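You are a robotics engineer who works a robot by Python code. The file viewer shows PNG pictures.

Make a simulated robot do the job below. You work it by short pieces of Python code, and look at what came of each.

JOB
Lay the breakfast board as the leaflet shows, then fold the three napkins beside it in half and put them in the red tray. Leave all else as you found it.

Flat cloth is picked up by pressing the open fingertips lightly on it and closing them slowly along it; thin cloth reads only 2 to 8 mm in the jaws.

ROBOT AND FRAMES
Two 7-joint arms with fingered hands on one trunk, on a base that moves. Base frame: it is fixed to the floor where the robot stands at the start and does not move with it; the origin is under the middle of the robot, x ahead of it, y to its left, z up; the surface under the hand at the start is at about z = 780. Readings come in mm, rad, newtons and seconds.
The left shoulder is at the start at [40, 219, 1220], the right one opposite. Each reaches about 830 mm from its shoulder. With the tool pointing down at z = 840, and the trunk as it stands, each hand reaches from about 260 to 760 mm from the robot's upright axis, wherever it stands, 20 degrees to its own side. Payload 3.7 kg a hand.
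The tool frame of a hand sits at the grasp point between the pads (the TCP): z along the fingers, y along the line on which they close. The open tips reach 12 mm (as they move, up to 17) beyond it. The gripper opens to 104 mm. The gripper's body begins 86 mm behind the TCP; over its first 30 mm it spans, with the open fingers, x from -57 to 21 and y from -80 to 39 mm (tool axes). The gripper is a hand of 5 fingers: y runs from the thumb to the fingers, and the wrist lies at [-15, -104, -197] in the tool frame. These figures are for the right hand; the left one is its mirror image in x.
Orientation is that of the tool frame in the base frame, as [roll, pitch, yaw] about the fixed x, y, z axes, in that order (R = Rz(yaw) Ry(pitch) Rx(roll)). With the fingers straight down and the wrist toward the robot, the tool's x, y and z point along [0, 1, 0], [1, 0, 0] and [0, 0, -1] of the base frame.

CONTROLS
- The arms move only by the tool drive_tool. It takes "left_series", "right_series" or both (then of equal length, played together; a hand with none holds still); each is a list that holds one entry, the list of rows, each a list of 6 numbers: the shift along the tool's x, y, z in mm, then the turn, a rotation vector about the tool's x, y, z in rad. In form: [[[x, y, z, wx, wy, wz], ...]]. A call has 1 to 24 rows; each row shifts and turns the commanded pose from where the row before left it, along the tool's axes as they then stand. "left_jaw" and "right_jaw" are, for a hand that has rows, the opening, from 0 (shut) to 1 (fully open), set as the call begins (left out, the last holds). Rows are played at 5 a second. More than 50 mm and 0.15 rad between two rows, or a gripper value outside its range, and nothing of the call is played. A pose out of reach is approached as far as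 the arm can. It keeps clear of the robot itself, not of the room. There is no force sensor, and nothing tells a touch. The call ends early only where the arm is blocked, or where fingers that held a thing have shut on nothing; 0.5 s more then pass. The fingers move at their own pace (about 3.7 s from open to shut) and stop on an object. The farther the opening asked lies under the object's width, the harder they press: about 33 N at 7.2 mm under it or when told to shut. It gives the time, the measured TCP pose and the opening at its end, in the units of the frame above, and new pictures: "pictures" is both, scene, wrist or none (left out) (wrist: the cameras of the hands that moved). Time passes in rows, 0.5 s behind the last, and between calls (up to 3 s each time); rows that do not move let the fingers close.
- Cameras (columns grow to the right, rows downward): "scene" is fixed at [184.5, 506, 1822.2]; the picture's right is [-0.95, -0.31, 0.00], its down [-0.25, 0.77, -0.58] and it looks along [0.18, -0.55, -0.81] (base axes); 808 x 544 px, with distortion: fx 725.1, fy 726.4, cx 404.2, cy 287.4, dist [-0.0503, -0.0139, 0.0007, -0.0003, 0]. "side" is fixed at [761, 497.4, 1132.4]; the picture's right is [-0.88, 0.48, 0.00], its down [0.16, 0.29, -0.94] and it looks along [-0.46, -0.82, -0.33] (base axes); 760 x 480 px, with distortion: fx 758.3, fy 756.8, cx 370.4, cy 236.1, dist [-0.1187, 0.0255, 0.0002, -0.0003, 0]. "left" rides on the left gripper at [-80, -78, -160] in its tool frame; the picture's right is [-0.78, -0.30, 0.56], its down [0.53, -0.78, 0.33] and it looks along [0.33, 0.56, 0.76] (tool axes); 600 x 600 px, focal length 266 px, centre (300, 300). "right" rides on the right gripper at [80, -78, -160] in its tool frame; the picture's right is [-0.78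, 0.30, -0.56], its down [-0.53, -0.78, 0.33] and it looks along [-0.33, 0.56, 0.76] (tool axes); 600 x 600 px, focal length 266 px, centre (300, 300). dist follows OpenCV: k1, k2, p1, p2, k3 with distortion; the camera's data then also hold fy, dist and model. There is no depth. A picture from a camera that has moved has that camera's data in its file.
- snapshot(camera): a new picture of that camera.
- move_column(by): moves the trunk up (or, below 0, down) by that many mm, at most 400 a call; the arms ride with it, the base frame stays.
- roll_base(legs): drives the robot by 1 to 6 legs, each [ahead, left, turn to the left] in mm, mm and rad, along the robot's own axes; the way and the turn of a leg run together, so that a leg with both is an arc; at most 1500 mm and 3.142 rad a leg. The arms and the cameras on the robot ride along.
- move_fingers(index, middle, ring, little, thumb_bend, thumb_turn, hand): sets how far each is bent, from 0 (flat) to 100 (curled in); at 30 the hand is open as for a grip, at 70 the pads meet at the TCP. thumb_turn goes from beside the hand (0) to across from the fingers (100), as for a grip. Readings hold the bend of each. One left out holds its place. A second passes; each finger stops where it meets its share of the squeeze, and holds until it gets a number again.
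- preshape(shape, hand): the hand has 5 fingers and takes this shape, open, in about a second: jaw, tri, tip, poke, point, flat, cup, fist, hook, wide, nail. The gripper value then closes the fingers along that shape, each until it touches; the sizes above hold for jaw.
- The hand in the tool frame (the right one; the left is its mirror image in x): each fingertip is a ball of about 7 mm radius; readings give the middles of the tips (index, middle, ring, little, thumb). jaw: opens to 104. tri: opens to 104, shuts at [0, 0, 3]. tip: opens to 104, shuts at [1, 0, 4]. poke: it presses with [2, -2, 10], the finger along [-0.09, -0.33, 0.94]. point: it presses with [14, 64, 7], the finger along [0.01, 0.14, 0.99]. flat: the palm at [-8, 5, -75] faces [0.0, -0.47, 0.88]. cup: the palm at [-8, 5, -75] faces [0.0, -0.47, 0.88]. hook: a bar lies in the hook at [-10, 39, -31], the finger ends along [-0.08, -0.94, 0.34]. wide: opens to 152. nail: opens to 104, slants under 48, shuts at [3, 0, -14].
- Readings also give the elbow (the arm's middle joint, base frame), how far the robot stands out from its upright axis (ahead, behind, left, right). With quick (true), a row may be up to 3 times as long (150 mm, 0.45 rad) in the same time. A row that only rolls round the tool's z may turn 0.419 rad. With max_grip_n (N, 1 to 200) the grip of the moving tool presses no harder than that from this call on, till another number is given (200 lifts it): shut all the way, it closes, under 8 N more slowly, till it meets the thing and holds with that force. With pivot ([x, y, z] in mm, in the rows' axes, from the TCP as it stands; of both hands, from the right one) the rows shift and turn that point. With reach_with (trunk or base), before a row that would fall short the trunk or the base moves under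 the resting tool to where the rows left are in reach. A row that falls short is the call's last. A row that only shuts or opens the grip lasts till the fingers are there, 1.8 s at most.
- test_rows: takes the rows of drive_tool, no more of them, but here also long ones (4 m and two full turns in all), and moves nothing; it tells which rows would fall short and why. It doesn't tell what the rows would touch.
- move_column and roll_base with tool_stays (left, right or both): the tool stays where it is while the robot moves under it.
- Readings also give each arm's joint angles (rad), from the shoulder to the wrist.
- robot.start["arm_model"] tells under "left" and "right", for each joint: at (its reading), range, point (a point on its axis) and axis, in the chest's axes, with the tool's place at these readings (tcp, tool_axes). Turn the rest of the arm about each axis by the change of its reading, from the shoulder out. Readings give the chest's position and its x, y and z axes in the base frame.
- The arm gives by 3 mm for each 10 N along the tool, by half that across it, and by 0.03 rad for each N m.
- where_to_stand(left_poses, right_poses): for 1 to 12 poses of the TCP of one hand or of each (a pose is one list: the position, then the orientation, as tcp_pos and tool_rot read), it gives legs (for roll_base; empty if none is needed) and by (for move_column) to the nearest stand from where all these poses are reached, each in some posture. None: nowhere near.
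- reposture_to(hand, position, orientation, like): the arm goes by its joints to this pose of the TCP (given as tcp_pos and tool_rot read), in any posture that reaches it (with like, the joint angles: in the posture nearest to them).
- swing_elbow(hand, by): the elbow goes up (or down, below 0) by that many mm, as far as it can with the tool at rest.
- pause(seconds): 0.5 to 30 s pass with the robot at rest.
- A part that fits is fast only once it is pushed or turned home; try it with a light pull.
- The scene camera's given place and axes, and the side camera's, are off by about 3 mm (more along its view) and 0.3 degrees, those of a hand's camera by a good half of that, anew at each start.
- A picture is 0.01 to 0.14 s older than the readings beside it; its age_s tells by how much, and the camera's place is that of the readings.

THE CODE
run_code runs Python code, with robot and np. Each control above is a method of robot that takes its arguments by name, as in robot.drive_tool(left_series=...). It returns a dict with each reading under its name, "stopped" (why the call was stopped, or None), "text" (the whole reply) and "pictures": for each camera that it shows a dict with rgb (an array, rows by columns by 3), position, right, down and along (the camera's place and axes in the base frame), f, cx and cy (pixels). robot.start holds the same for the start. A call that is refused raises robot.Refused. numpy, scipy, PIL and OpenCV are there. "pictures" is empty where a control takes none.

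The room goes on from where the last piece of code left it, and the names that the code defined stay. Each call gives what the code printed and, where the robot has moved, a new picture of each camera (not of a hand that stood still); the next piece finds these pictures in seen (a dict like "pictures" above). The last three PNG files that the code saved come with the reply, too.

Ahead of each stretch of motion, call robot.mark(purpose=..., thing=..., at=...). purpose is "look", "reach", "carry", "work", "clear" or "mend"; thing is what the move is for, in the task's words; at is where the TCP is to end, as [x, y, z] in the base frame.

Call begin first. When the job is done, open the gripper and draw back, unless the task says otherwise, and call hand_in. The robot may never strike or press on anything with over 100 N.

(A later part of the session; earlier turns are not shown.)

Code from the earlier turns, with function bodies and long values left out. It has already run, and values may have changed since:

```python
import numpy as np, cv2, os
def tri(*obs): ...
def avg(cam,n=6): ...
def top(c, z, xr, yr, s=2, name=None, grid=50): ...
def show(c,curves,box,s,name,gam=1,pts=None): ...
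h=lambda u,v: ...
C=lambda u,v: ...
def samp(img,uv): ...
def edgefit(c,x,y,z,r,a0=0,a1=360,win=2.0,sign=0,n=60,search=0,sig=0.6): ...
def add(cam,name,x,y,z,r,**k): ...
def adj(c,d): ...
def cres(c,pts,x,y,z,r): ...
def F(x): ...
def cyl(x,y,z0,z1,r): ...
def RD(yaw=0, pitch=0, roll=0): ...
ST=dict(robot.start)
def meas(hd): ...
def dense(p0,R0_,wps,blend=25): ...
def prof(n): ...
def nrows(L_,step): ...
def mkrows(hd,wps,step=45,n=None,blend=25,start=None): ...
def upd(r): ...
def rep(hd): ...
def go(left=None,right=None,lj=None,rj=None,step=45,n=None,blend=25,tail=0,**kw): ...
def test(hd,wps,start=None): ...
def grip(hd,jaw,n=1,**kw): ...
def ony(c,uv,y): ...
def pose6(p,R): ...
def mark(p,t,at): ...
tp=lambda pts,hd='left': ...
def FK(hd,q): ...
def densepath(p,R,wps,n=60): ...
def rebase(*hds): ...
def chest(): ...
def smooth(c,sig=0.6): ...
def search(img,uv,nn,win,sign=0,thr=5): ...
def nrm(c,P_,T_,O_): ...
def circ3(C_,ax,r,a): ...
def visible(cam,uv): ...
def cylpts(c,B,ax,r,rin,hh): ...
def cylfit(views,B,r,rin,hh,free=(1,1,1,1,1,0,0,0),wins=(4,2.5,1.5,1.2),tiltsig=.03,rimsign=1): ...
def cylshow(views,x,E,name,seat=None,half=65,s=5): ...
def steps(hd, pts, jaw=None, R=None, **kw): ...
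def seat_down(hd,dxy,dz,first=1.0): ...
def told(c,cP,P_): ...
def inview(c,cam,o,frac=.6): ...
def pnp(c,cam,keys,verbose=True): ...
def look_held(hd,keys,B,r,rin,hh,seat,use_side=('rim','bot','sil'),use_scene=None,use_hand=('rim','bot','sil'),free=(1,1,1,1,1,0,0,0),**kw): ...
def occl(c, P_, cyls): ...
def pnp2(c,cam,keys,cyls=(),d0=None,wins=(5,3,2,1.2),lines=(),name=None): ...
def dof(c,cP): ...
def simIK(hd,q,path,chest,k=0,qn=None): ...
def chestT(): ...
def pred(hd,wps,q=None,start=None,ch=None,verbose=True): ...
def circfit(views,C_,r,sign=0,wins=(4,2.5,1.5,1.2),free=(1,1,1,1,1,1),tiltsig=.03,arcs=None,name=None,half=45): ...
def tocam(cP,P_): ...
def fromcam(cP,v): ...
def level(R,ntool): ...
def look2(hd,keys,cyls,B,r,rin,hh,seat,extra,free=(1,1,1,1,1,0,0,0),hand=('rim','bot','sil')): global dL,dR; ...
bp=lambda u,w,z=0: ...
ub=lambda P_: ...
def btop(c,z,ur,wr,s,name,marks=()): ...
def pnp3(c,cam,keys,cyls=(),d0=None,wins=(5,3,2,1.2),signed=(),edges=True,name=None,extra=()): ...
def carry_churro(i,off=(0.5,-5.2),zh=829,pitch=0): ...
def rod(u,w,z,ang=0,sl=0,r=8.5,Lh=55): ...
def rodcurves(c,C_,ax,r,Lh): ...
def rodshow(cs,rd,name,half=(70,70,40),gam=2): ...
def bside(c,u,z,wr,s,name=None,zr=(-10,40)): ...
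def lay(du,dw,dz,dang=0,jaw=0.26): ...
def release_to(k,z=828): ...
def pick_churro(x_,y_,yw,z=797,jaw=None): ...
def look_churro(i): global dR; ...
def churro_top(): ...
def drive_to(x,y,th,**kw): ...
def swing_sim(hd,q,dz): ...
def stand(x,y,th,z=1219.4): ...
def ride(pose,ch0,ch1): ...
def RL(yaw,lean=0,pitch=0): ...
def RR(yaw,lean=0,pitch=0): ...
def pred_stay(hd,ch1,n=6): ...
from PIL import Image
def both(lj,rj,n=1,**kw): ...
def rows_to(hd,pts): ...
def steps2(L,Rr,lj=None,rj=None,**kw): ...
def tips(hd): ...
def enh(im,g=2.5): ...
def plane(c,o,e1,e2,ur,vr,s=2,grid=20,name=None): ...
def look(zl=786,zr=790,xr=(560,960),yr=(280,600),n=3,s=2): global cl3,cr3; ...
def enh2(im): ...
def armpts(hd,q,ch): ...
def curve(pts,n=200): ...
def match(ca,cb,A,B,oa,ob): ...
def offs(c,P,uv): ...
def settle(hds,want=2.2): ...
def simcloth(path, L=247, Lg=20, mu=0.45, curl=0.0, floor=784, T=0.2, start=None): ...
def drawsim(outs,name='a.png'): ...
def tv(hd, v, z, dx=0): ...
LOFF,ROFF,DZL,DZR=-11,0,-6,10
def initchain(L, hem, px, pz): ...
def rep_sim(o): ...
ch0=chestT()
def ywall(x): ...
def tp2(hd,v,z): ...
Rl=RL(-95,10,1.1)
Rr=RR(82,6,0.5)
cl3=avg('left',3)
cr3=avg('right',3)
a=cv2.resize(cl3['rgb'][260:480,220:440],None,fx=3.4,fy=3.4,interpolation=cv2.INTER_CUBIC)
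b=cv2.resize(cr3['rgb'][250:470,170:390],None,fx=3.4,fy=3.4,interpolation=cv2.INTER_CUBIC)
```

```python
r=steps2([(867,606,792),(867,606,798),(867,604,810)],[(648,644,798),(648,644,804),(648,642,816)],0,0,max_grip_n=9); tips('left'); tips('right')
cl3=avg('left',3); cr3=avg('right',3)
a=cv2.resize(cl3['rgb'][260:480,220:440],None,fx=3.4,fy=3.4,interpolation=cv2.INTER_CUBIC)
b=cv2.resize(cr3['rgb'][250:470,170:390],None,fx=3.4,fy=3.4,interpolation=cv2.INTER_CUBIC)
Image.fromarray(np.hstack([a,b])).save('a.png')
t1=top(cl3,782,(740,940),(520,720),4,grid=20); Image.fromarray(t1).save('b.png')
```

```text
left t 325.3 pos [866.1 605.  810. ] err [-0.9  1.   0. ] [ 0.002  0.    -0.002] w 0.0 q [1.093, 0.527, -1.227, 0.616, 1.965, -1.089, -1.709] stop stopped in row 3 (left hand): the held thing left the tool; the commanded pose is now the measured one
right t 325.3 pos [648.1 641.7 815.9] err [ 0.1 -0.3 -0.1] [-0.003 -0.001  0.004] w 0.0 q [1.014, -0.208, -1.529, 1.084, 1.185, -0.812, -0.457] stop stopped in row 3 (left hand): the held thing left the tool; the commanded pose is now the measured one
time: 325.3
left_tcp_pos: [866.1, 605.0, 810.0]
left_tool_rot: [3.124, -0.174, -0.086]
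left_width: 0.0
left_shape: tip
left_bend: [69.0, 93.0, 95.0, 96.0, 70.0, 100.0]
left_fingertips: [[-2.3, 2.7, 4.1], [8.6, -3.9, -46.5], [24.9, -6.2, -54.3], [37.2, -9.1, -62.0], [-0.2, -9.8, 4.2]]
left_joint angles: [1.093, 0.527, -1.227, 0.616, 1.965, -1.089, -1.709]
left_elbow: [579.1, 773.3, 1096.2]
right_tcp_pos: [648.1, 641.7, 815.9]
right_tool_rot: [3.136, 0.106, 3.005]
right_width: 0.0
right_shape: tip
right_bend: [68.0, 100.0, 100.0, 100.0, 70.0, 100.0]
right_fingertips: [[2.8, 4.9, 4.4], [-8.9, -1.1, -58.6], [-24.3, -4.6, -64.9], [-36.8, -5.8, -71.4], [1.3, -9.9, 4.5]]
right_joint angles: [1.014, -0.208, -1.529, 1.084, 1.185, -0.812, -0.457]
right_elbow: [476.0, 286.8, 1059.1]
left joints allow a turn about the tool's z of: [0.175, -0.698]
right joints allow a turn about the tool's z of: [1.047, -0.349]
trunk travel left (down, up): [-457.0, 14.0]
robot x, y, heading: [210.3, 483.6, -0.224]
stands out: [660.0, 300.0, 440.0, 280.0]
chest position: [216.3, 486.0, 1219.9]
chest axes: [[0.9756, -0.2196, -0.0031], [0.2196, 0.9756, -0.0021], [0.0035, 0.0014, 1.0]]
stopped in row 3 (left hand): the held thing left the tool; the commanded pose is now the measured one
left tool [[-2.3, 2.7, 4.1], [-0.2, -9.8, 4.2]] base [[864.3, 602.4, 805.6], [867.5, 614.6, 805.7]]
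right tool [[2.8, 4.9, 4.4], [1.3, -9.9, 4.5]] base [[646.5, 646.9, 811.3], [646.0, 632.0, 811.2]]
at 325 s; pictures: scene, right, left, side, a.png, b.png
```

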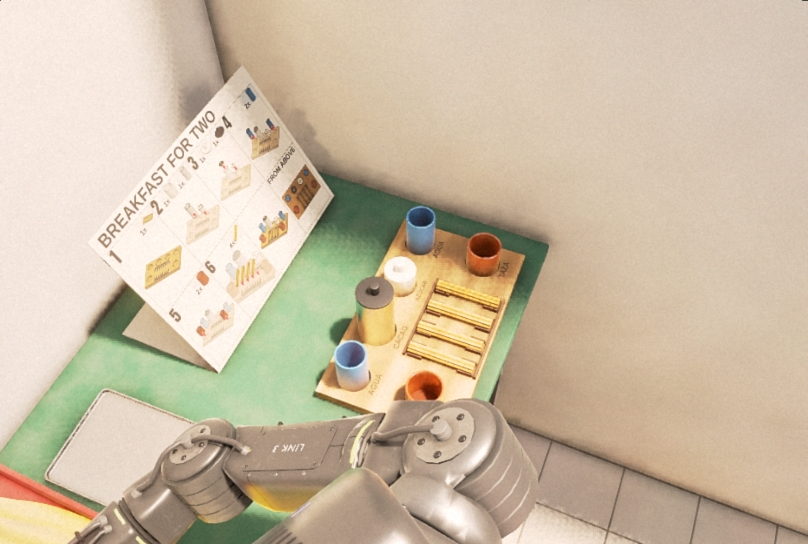

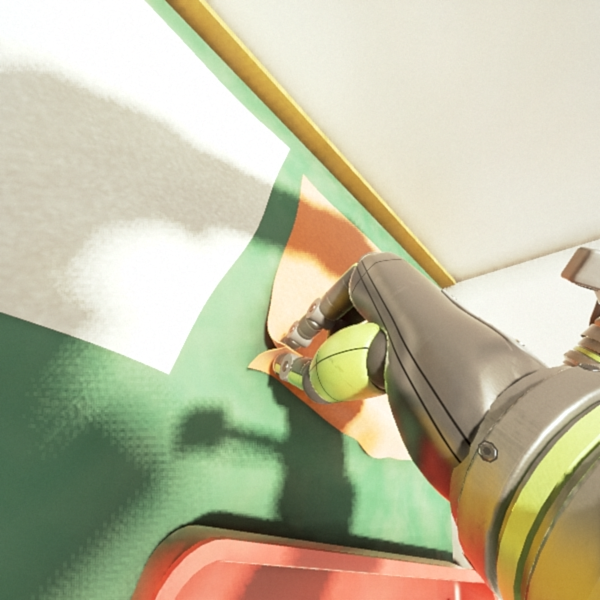

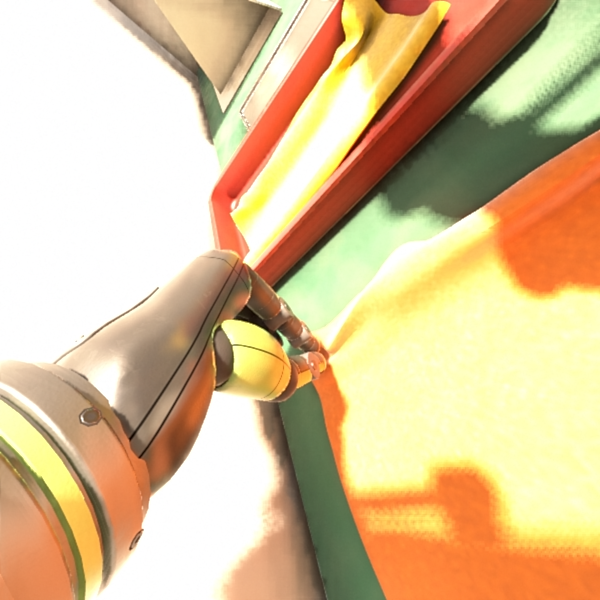

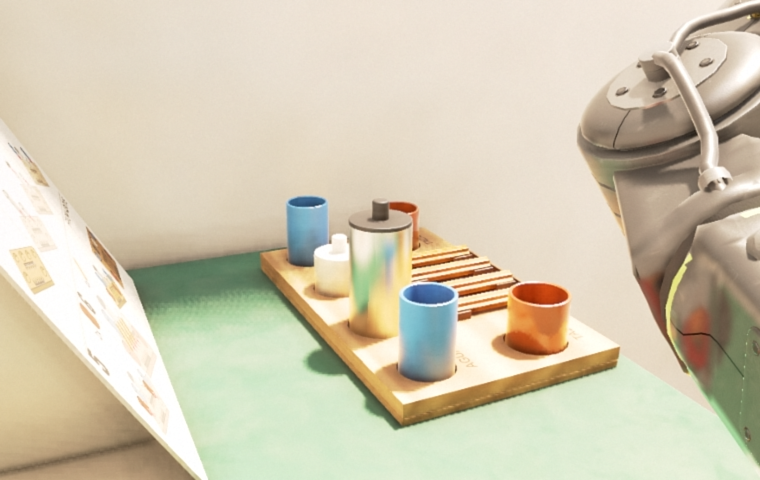

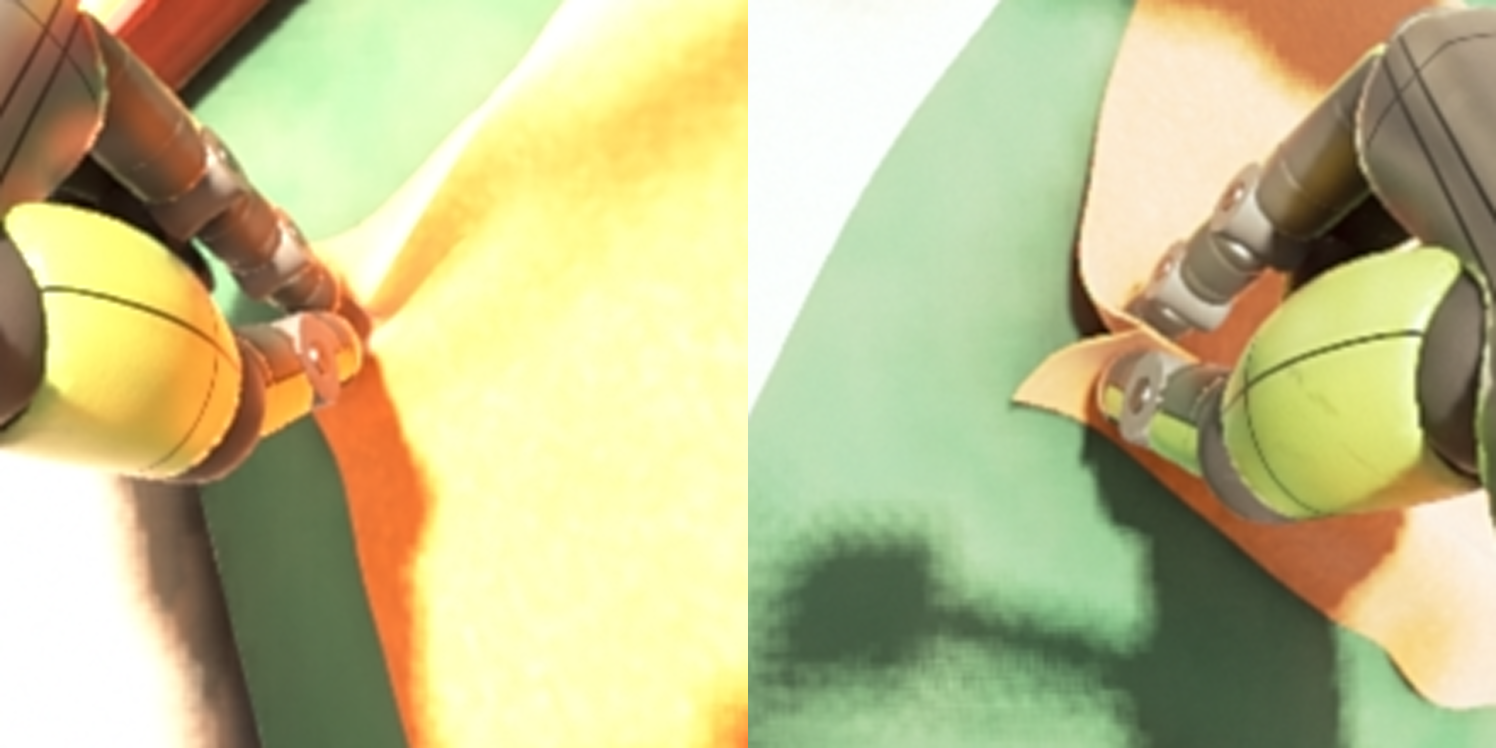

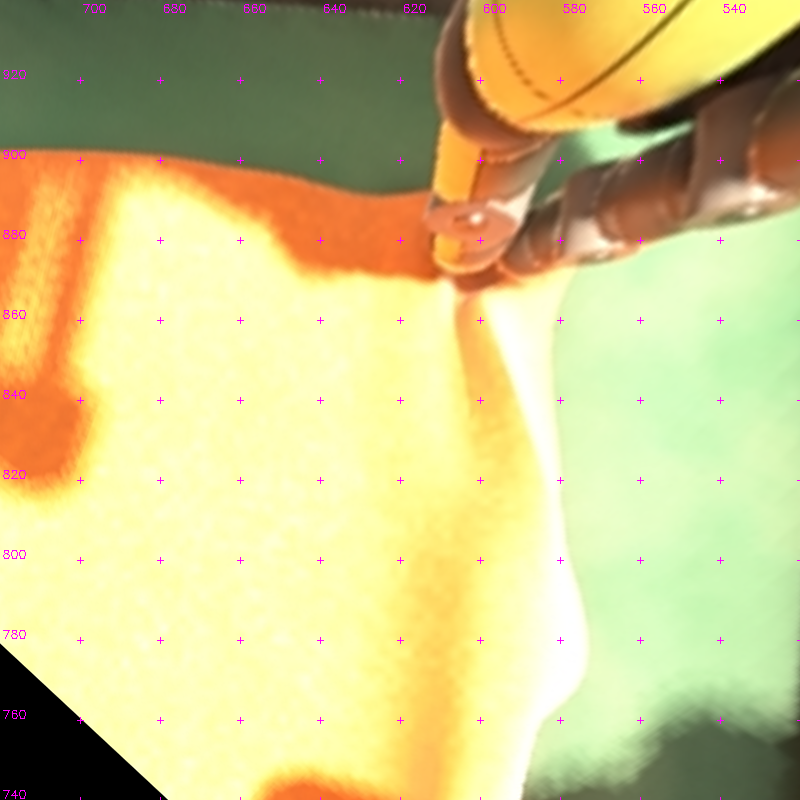

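```python
rebase()
mark('mend','cream napkin',(866,606,790))
r=grip('left',0.48,n=1,max_grip_n=12); tips('left')
cl3=avg('left',6)
t1=top(cl3,783,(780,930),(540,690),5.5,grid=20)
a=cv2.resize(cl3['rgb'][260:460,240:440],None,fx=4.125,fy=4.125,interpolation=cv2.INTER_CUBIC)
Image.fromarray(enh(np.hstack([a[:825],t1[:825]]),1.6)).save('b.png')
```

```text
left t 326.5 pos [866.1 604.9 810.1] err [ 0.  -0.1  0.1] [ 0.     0.001 -0.   ] w 48.8 q [1.093, 0.525, -1.227, 0.614, 1.965, -1.089, -1.709] stop None
left tool [[-0.1, 32.6, 4.0], [0.3, -33.5, 2.7]] base [[863.8, 572.3, 806.7], [869.8, 638.1, 806.9]]
at 327 s; pictures: scene, left, side, b.png
```

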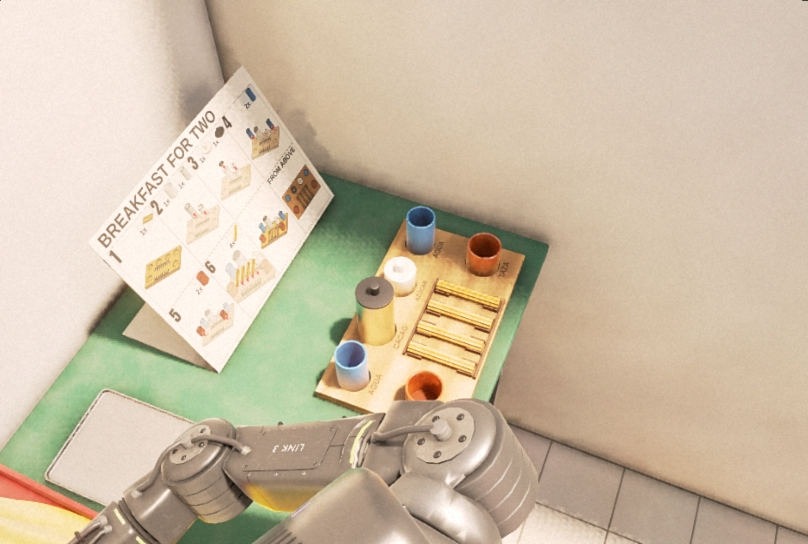

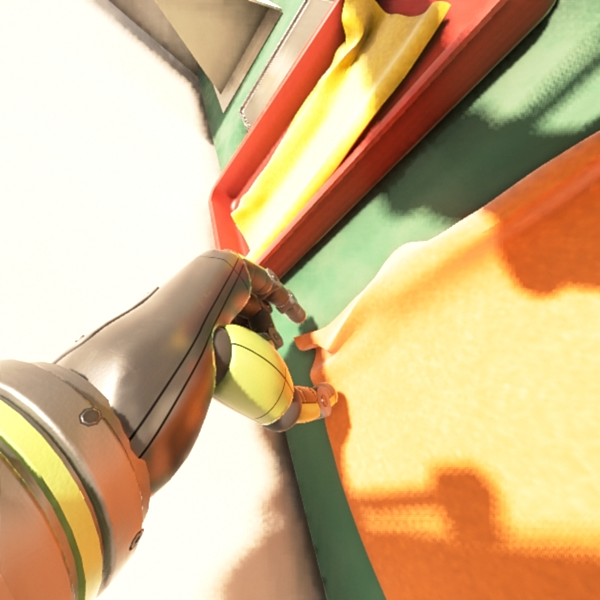

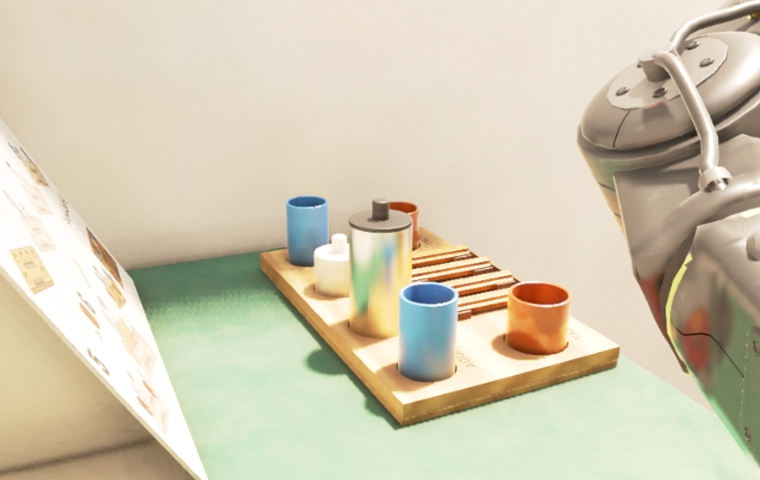

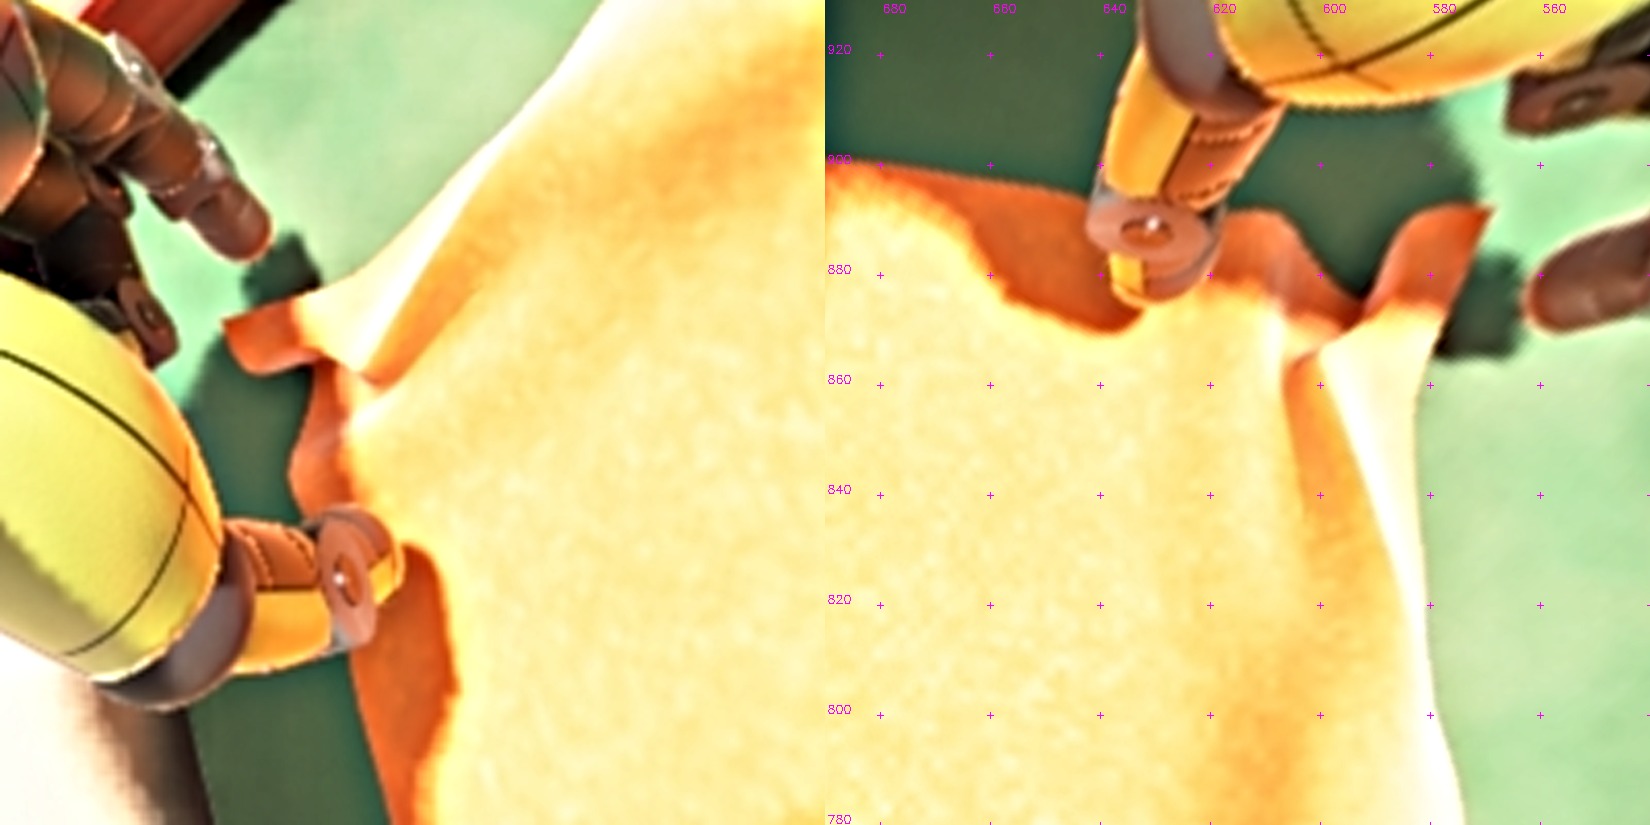

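```python
Rl=RL(-93,9,0.6)
r=steps2([((861,606,802),Rl),(858,607,795),(858,607,790.5),(858,607,789.5)],None); tips('left')
mark('work','cream napkin',(858,607,790))
r=grip('left',0.12,n=2,max_grip_n=7.5); tips('left')
cl3=avg('left',3)
Image.fromarray(cv2.resize(cl3['rgb'][260:460,240:440],None,fx=4.125,fy=4.125,interpolation=cv2.INTER_CUBIC)).save('b.png')
```

```text
left t 327.8 pos [857.7 607.  791.1] err [-0.3  0.   1.6] [-0.002 -0.004  0.   ] w 49.0 q [1.051, 0.532, -1.222, 0.635, 1.955, -1.045, -1.681] stop None
left tool [[-0.1, 32.6, 4.0], [0.3, -33.5, 2.7]] base [[856.5, 574.4, 787.5], [860.2, 640.4, 788.1]]
left t 329.5 pos [858.2 607.4 790.4] err [0.2 0.4 0.9] [ 0.003 -0.002  0.001] w 9.4 q [1.054, 0.529, -1.225, 0.628, 1.95, -1.047, -1.677] stop None
left tool [[-2.1, 6.2, 2.6], [0.5, -10.2, 2.1]] base [[856.2, 601.3, 787.5], [859.5, 617.5, 788.3]]
at 330 s; pictures: scene, left, side, b.png
```

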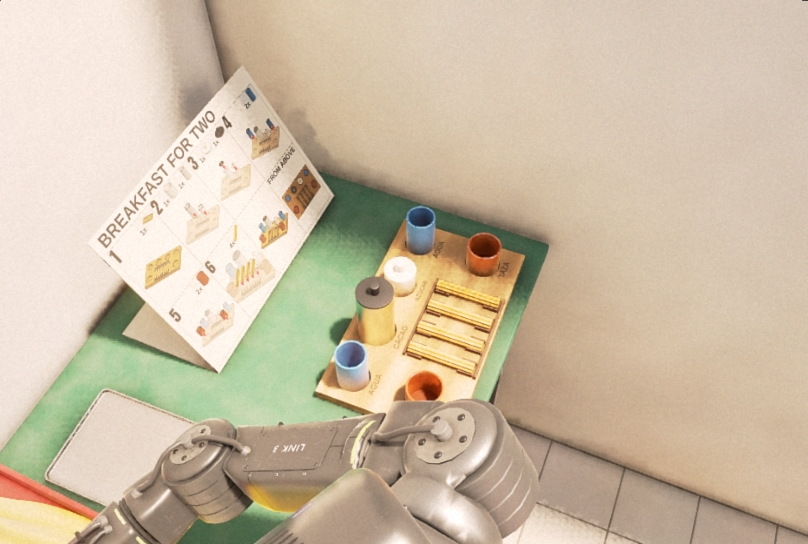

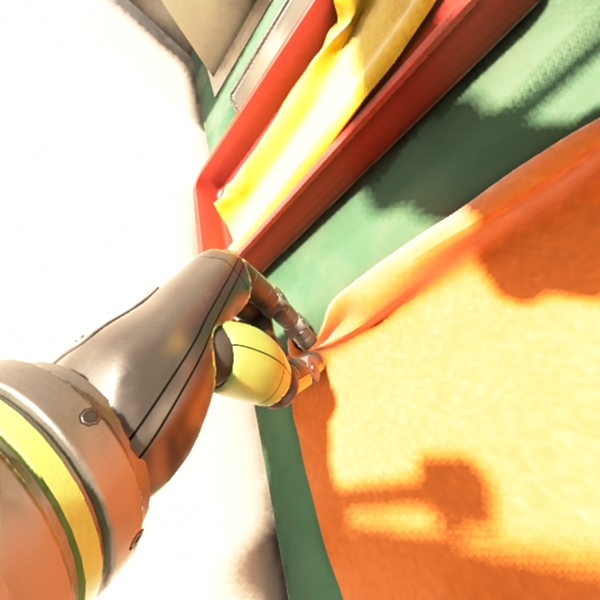

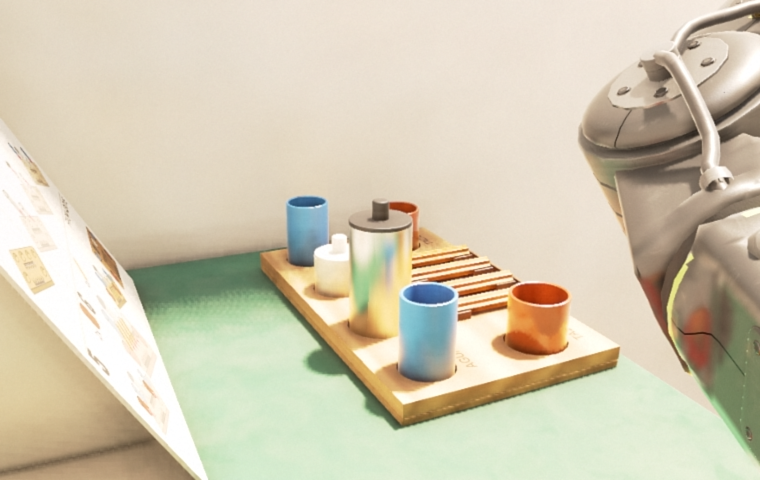

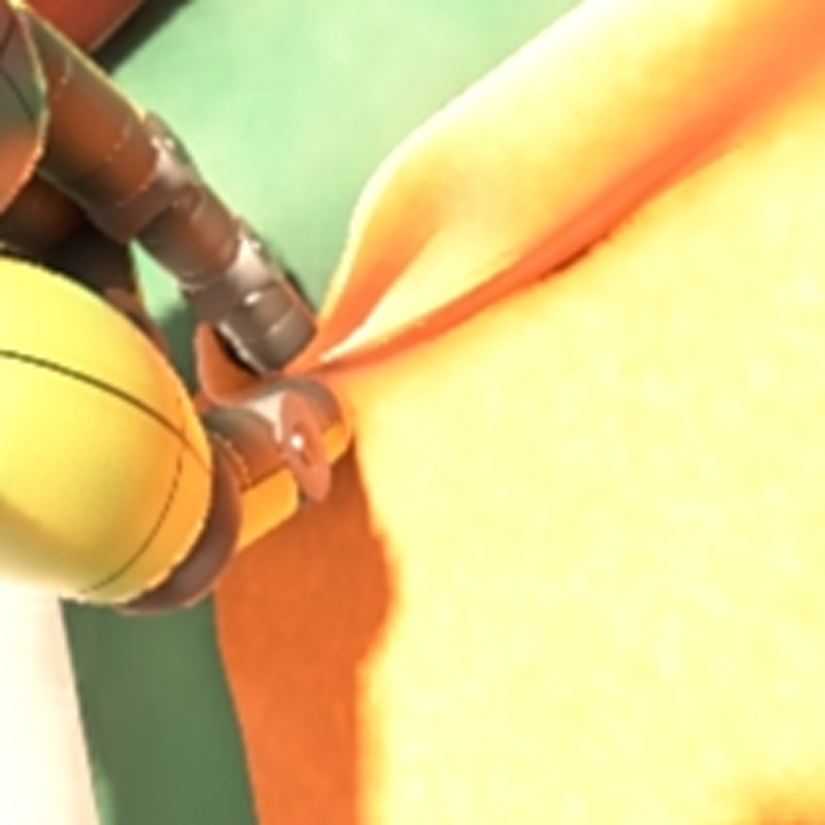

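```python
r=grip('left',0,n=2,max_grip_n=8); tips('left')
def tq(hd,v,z,XL=863,XR=646):
    # v from the tray's left inner wall toward the right; z of the pinch (true)
    x=(XL if hd=='left' else XR)-0.078*(v-90)*(v>0); y=ywall(x)-v
    return (x,y-6+LOFF,z+2) if hd=='left' else (x+5,y+5+ROFF,z+8)
LOFF,ROFF=-3,2
mark('work','cream napkin',tq('left',176,898))
r=steps2([(858,607,793),(858,606,800),(858,604,814),(859,598,834)],[(648,641.5,816),(648,641,816),(648,638,822),(648,630,840)]); tips('left'); tips('right')
print(tq('left',-85,860),tq('right',-85,860))
```

```text
left t 330.4 pos [858.1 607.4 790.7] err [0.1 0.4 1.2] [ 0.003 -0.002  0.001] w 6.0 q [1.054, 0.529, -1.225, 0.628, 1.951, -1.047, -1.677] stop None
left tool [[-1.6, 4.9, 3.5], [-0.4, -8.9, 1.3]] base [[856.8, 602.5, 787.0], [858.4, 616.3, 789.3]]
left t 331.7 pos [858.3 597.3 834.9] err [-0.7 -0.7  0.9] [ 0.002 -0.    -0.002] w 3.6 q [1.101, 0.604, -1.232, 0.812, 1.901, -1.061, -1.52] stop None
right t 331.7 pos [647.9 629.7 840.4] err [-0.1 -0.3  0.4] [ 0.001 -0.002  0.   ] w 0.0 q [1.051, -0.157, -1.508, 1.185, 1.18, -0.859, -0.408] stop None
left tool [[-2.5, 6.0, 3.9], [-0.4, -9.6, 3.1]] base [[856.1, 591.4, 830.7], [858.9, 606.9, 831.7]]
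right tool [[2.8, 4.9, 4.4], [1.3, -9.9, 4.5]] base [[646.3, 634.9, 835.8], [645.8, 620.0, 835.7]]
(863.0, 577.576, 862) (651.0, 610.502, 868)
at 332 s; pictures: scene, right, left, side
```

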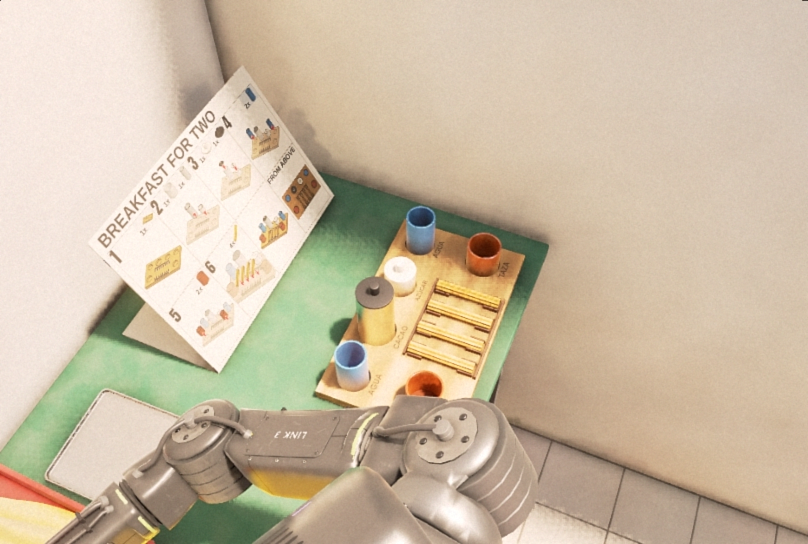

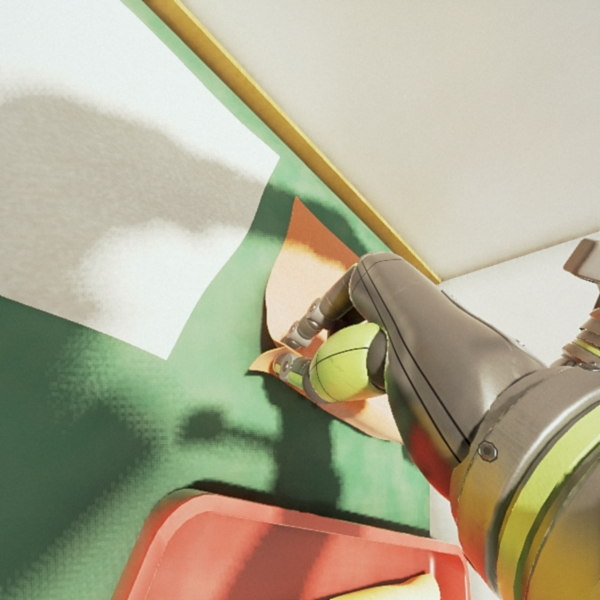

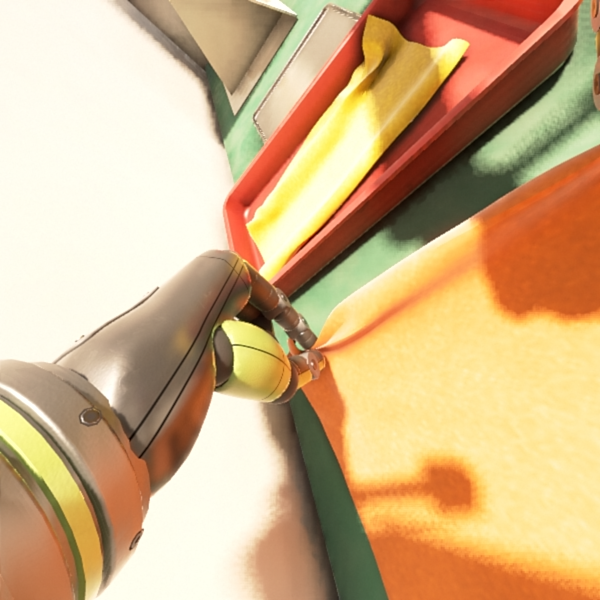

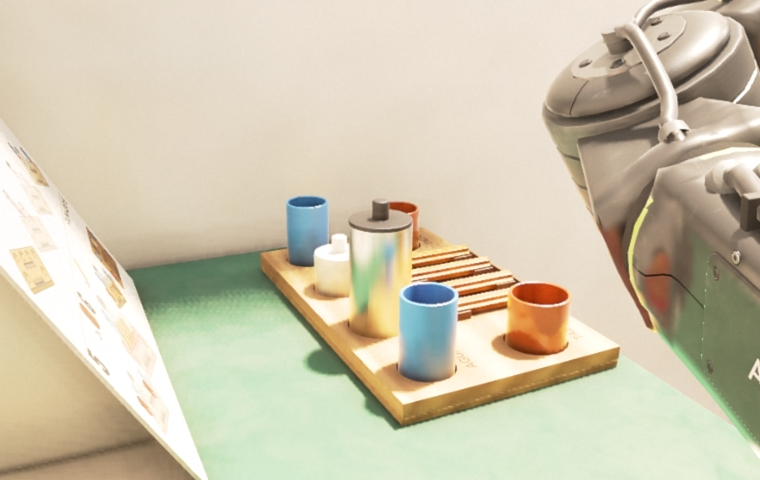

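```python
path=[(-82,862),(-55,895),(-20,925),(20,945),(62,952),(102,945),(135,925),(157,903),(168,886)]
ln=np.linspace(10,19,len(path))
Lp=[(tq('left',v,z),RL(-94,l,0)) for (v,z),l in zip(path,ln)]
Rp=[(tq('right',v,z),RR(84+2*min(1,i/3),6+0.5*i,0)) for i,(v,z) in enumerate(path)]
r=steps2(Lp,Rp); tips('left'); tips('right'); print(ST['left_elbow'],ST['right_elbow'])
look(788,793,xr=(580,940),yr=(300,560),s=2.4)
```

```text
left t 334.2 pos [855.8 322.9 888.5] err [-1.1 -2.2  0.5] [ 0.001 -0.     0.   ] w 0.0 q [1.272, 0.084, -1.403, 0.682, 1.655, -0.791, -1.119] stop None
right t 334.2 pos [644.5 355.2 893.4] err [-0.4 -2.8 -0.6] [ 0.002  0.005 -0.004] w 0.0 q [1.094, 0.602, -1.342, 1.707, 1.497, -0.977, -0.815] stop None
left tool [[-2.5, 6.0, 3.9], [-0.4, -9.6, 3.1]] base [[854.3, 317.0, 884.0], [857.1, 332.4, 885.5]]
right tool [[2.8, 4.9, 4.4], [1.3, -9.9, 4.5]] base [[642.8, 360.2, 888.6], [643.3, 345.4, 888.7]]
[598.0, 629.0, 1131.1] [404.9, 49.1, 1099.9]
at 335 s; pictures: scene, right, left, side, b.png
```

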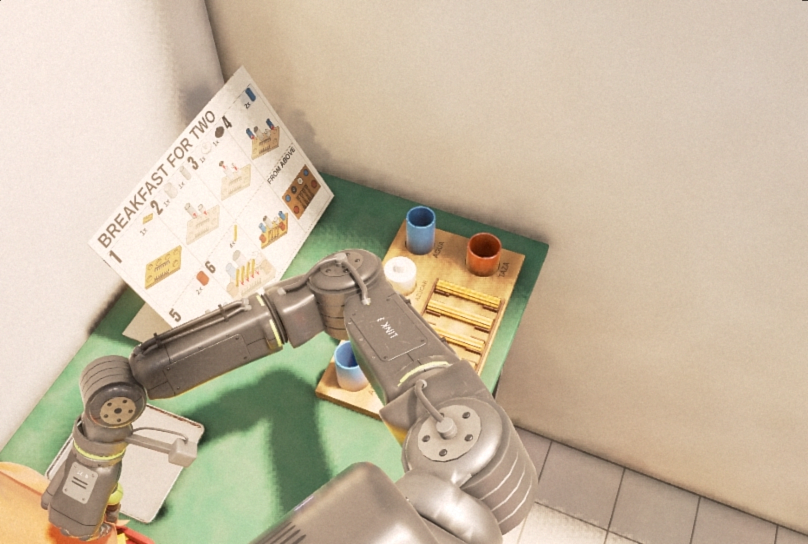

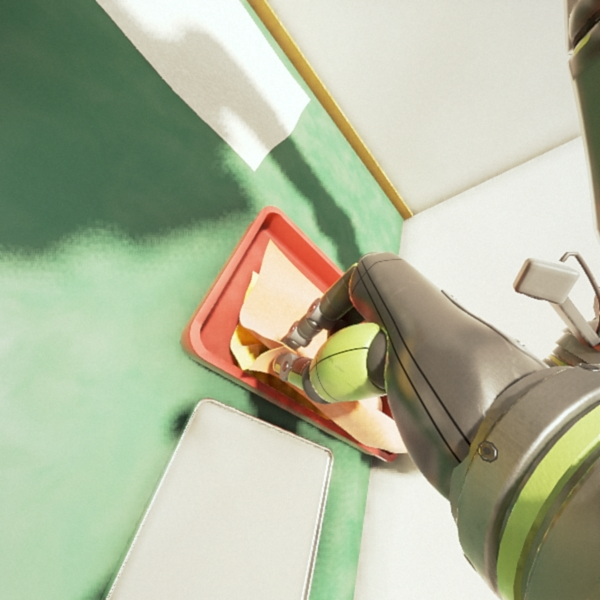

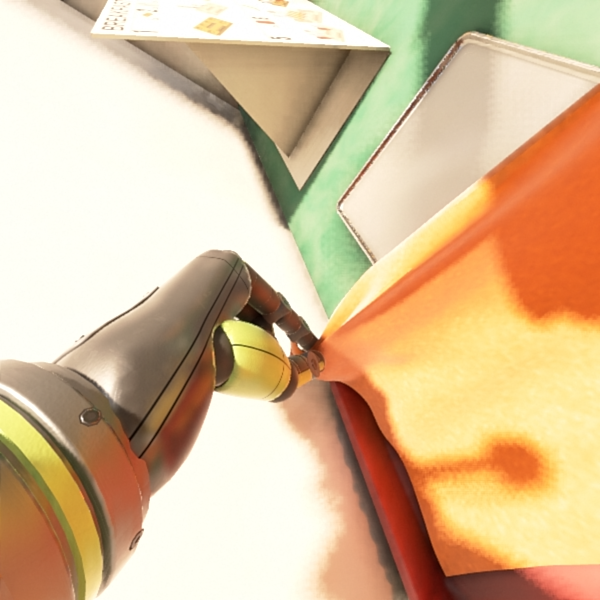

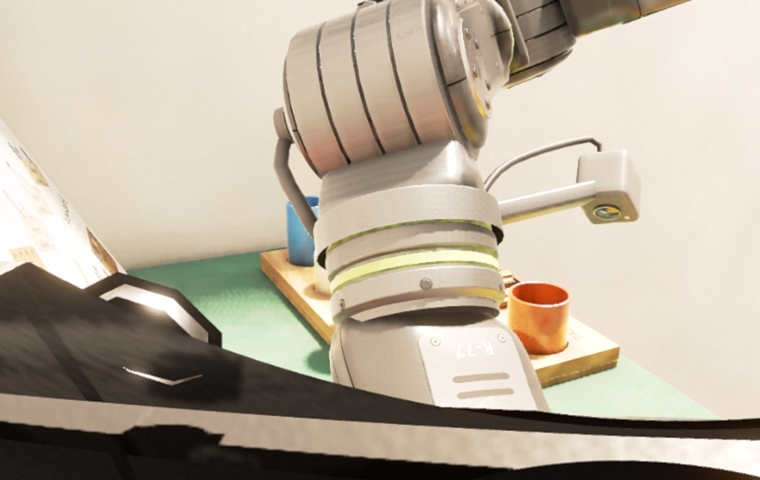

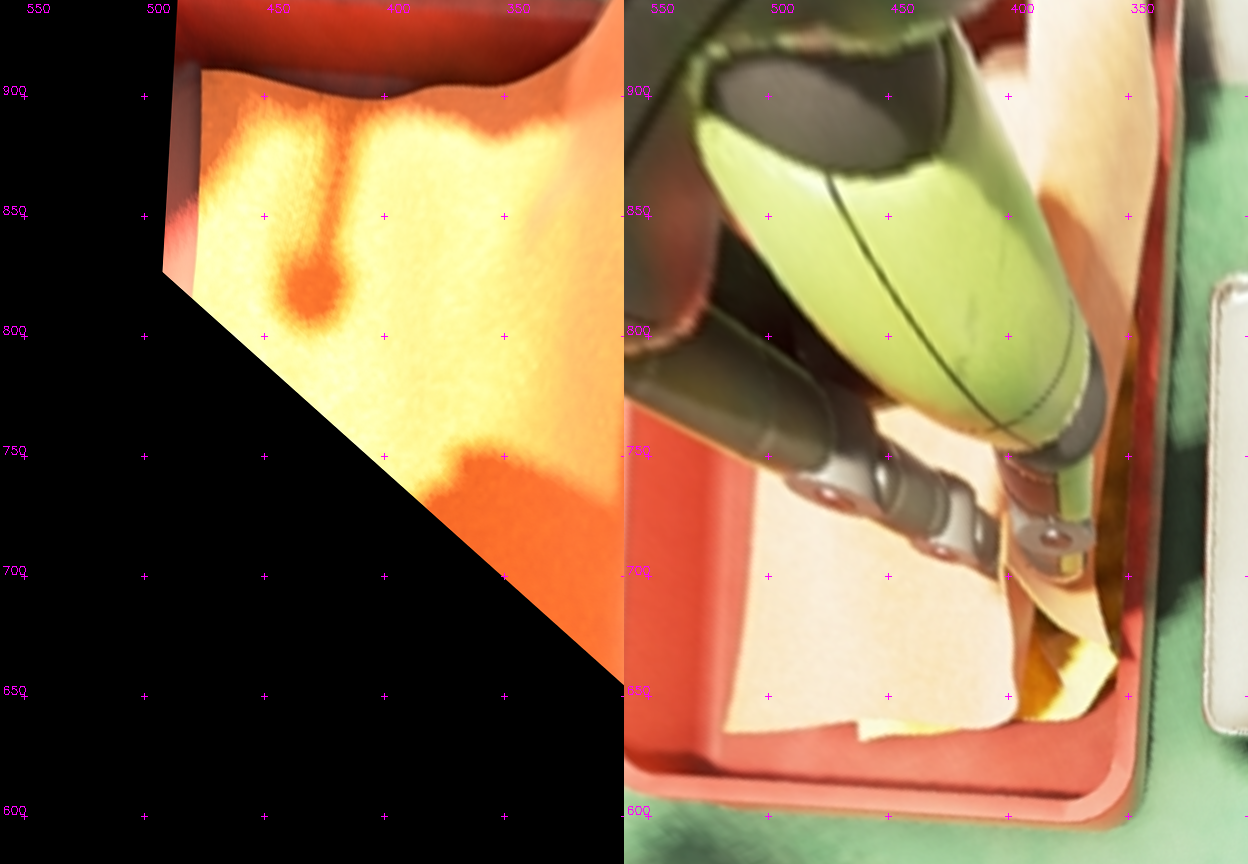

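```python
import inspect
look(788,793)
sc=avg('scene',3); sd=avg('side',3)
Image.fromarray(np.hstack([cl3['rgb'],cr3['rgb']])).save('a.png')
im=Image.new('RGB',(808+760,544)); im.paste(Image.fromarray(sc['rgb']),(0,0)); im.paste(Image.fromarray(sd['rgb']),(808,0)); im.save('c.png')
tips('left'); tips('right')
```

```text
left tool [[-2.5, 6.0, 3.9], [-0.4, -9.6, 3.1]] base [[854.3, 317.0, 884.0], [857.1, 332.4, 885.5]]
right tool [[2.8, 4.9, 4.4], [1.3, -9.9, 4.5]] base [[642.8, 360.2, 888.6], [643.3, 345.4, 888.7]]
at 335 s; pictures: b.png, a.png, c.png
```

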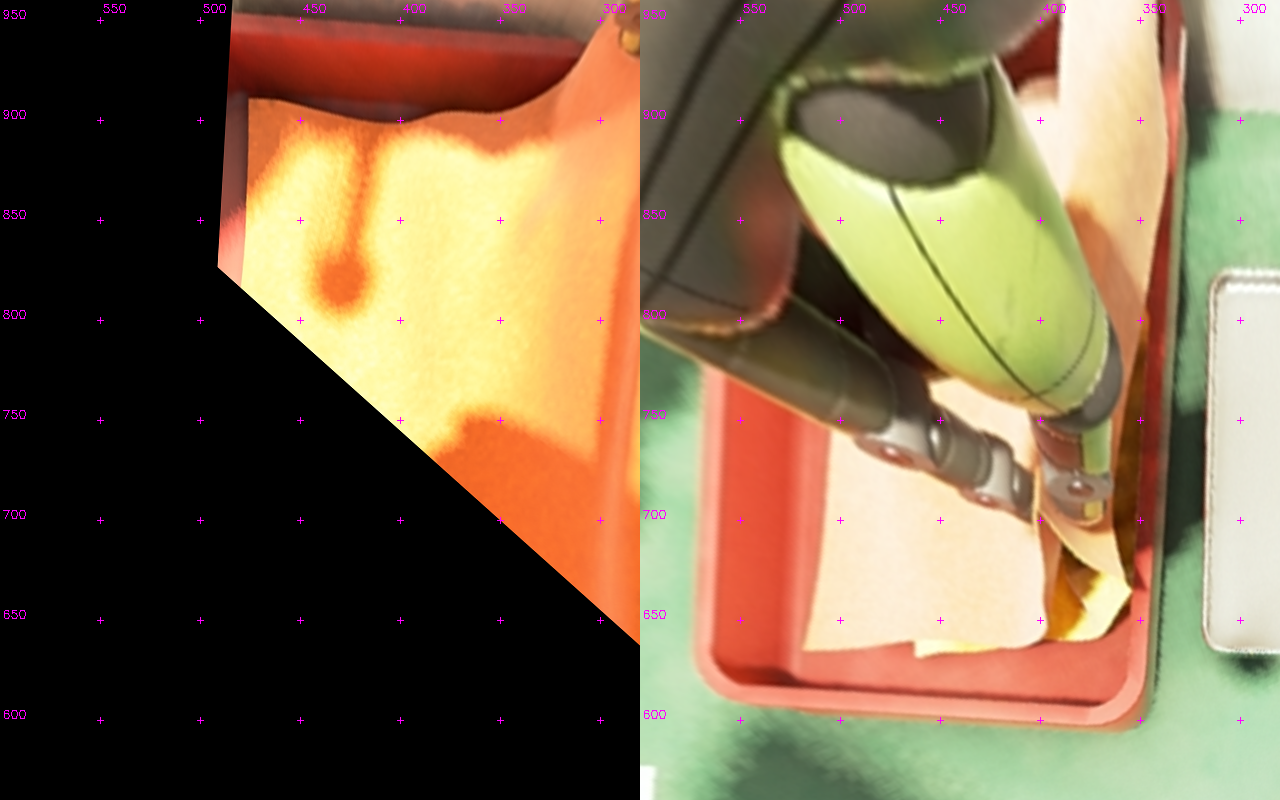

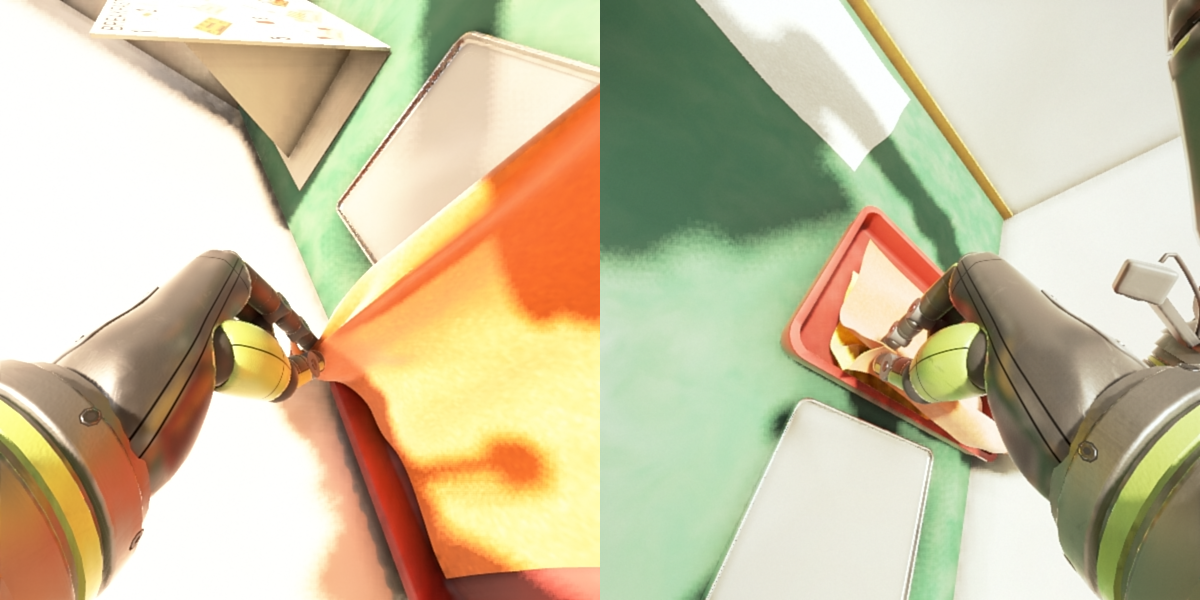

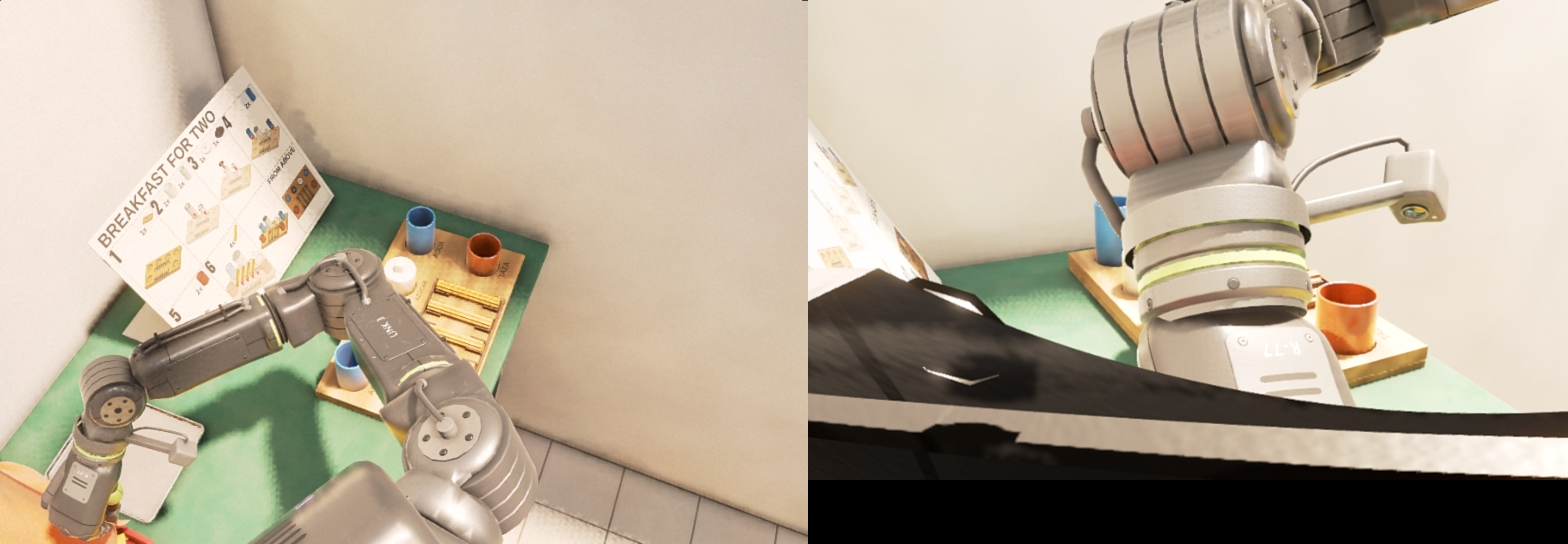

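```python
HL,HR=474,516; ZL,ZR=795,799
def fb(x,h,u):
    return (857+11*u,HL-x-2,ZL+h+4),(645+13*u,HR-x+2,ZR+h+5)
seq=[(143,78,0.1),(128,64,0.25),(110,48,0.45),(92,33,0.68),(78,22,0.87),(69,15,1.0)]
Lp=[fb(*s)[0] for s in seq]; Rp=[fb(*s)[1] for s in seq]
Rp[0]=(646.3,HR-152+2,ZR+82+5); Rp[1]=(648.3,HR-133+2,ZR+66+5)
print(np.round(Lp),np.round(Rp))
pred('left',[(Lp[-1],None)]); pred('right',[(Rp[-1],None)])
mark('work','cream napkin',Lp[-1])
steps2(Lp,Rp)
tips('left'); tips('right')
look(795,799)
Image.fromarray(np.hstack([cl3['rgb'],cr3['rgb']])).save('a.png')
```

```text
[[858. 329. 877.]
 [860. 344. 863.]
 [862. 362. 847.]
 [864. 380. 832.]
 [867. 394. 821.]
 [868. 403. 814.]] [[646. 366. 886.]
 [648. 385. 870.]
 [651. 408. 852.]
 [654. 426. 837.]
 [656. 440. 826.]
 [658. 449. 819.]]
[868. 403. 814.] q [ 1.13  0.19 -1.33  0.62  1.74 -0.76 -1.4 ] elb [ 590.  665. 1090.] ey 626.0 665.0 ez 1090.0 margin j2 0.48 res 0.0
[658. 449. 819.] q [ 1.    0.32 -1.44  1.46  1.33 -0.85 -0.76] elb [ 442.  126. 1057.] ey 48.0 126.0 ez 1057.0 margin j2 0.72 res 0.0
left t 336.4 pos [867.6 402.6 813.6] err [-0.4 -0.4 -0.4] [-0.002 -0.001  0.   ] w 0.0 q [1.122, 0.199, -1.312, 0.644, 1.716, -0.757, -1.384] stop None
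right t 336.4 pos [658.1 449.1 818.5] err [ 0.1  0.1 -0.5] [ 0.002  0.001 -0.004] w 0.0 q [1.016, 0.323, -1.452, 1.477, 1.333, -0.838, -0.749] stop None
left tool [[-2.5, 6.0, 3.9], [-0.4, -9.6, 3.1]] base [[866.1, 396.7, 809.1], [868.9, 412.1, 810.5]]
right tool [[2.8, 4.9, 4.4], [1.3, -9.9, 4.5]] base [[656.5, 454.1, 813.7], [656.9, 439.3, 813.8]]
at 337 s; pictures: scene, right, left, side, b.png, a.png
```

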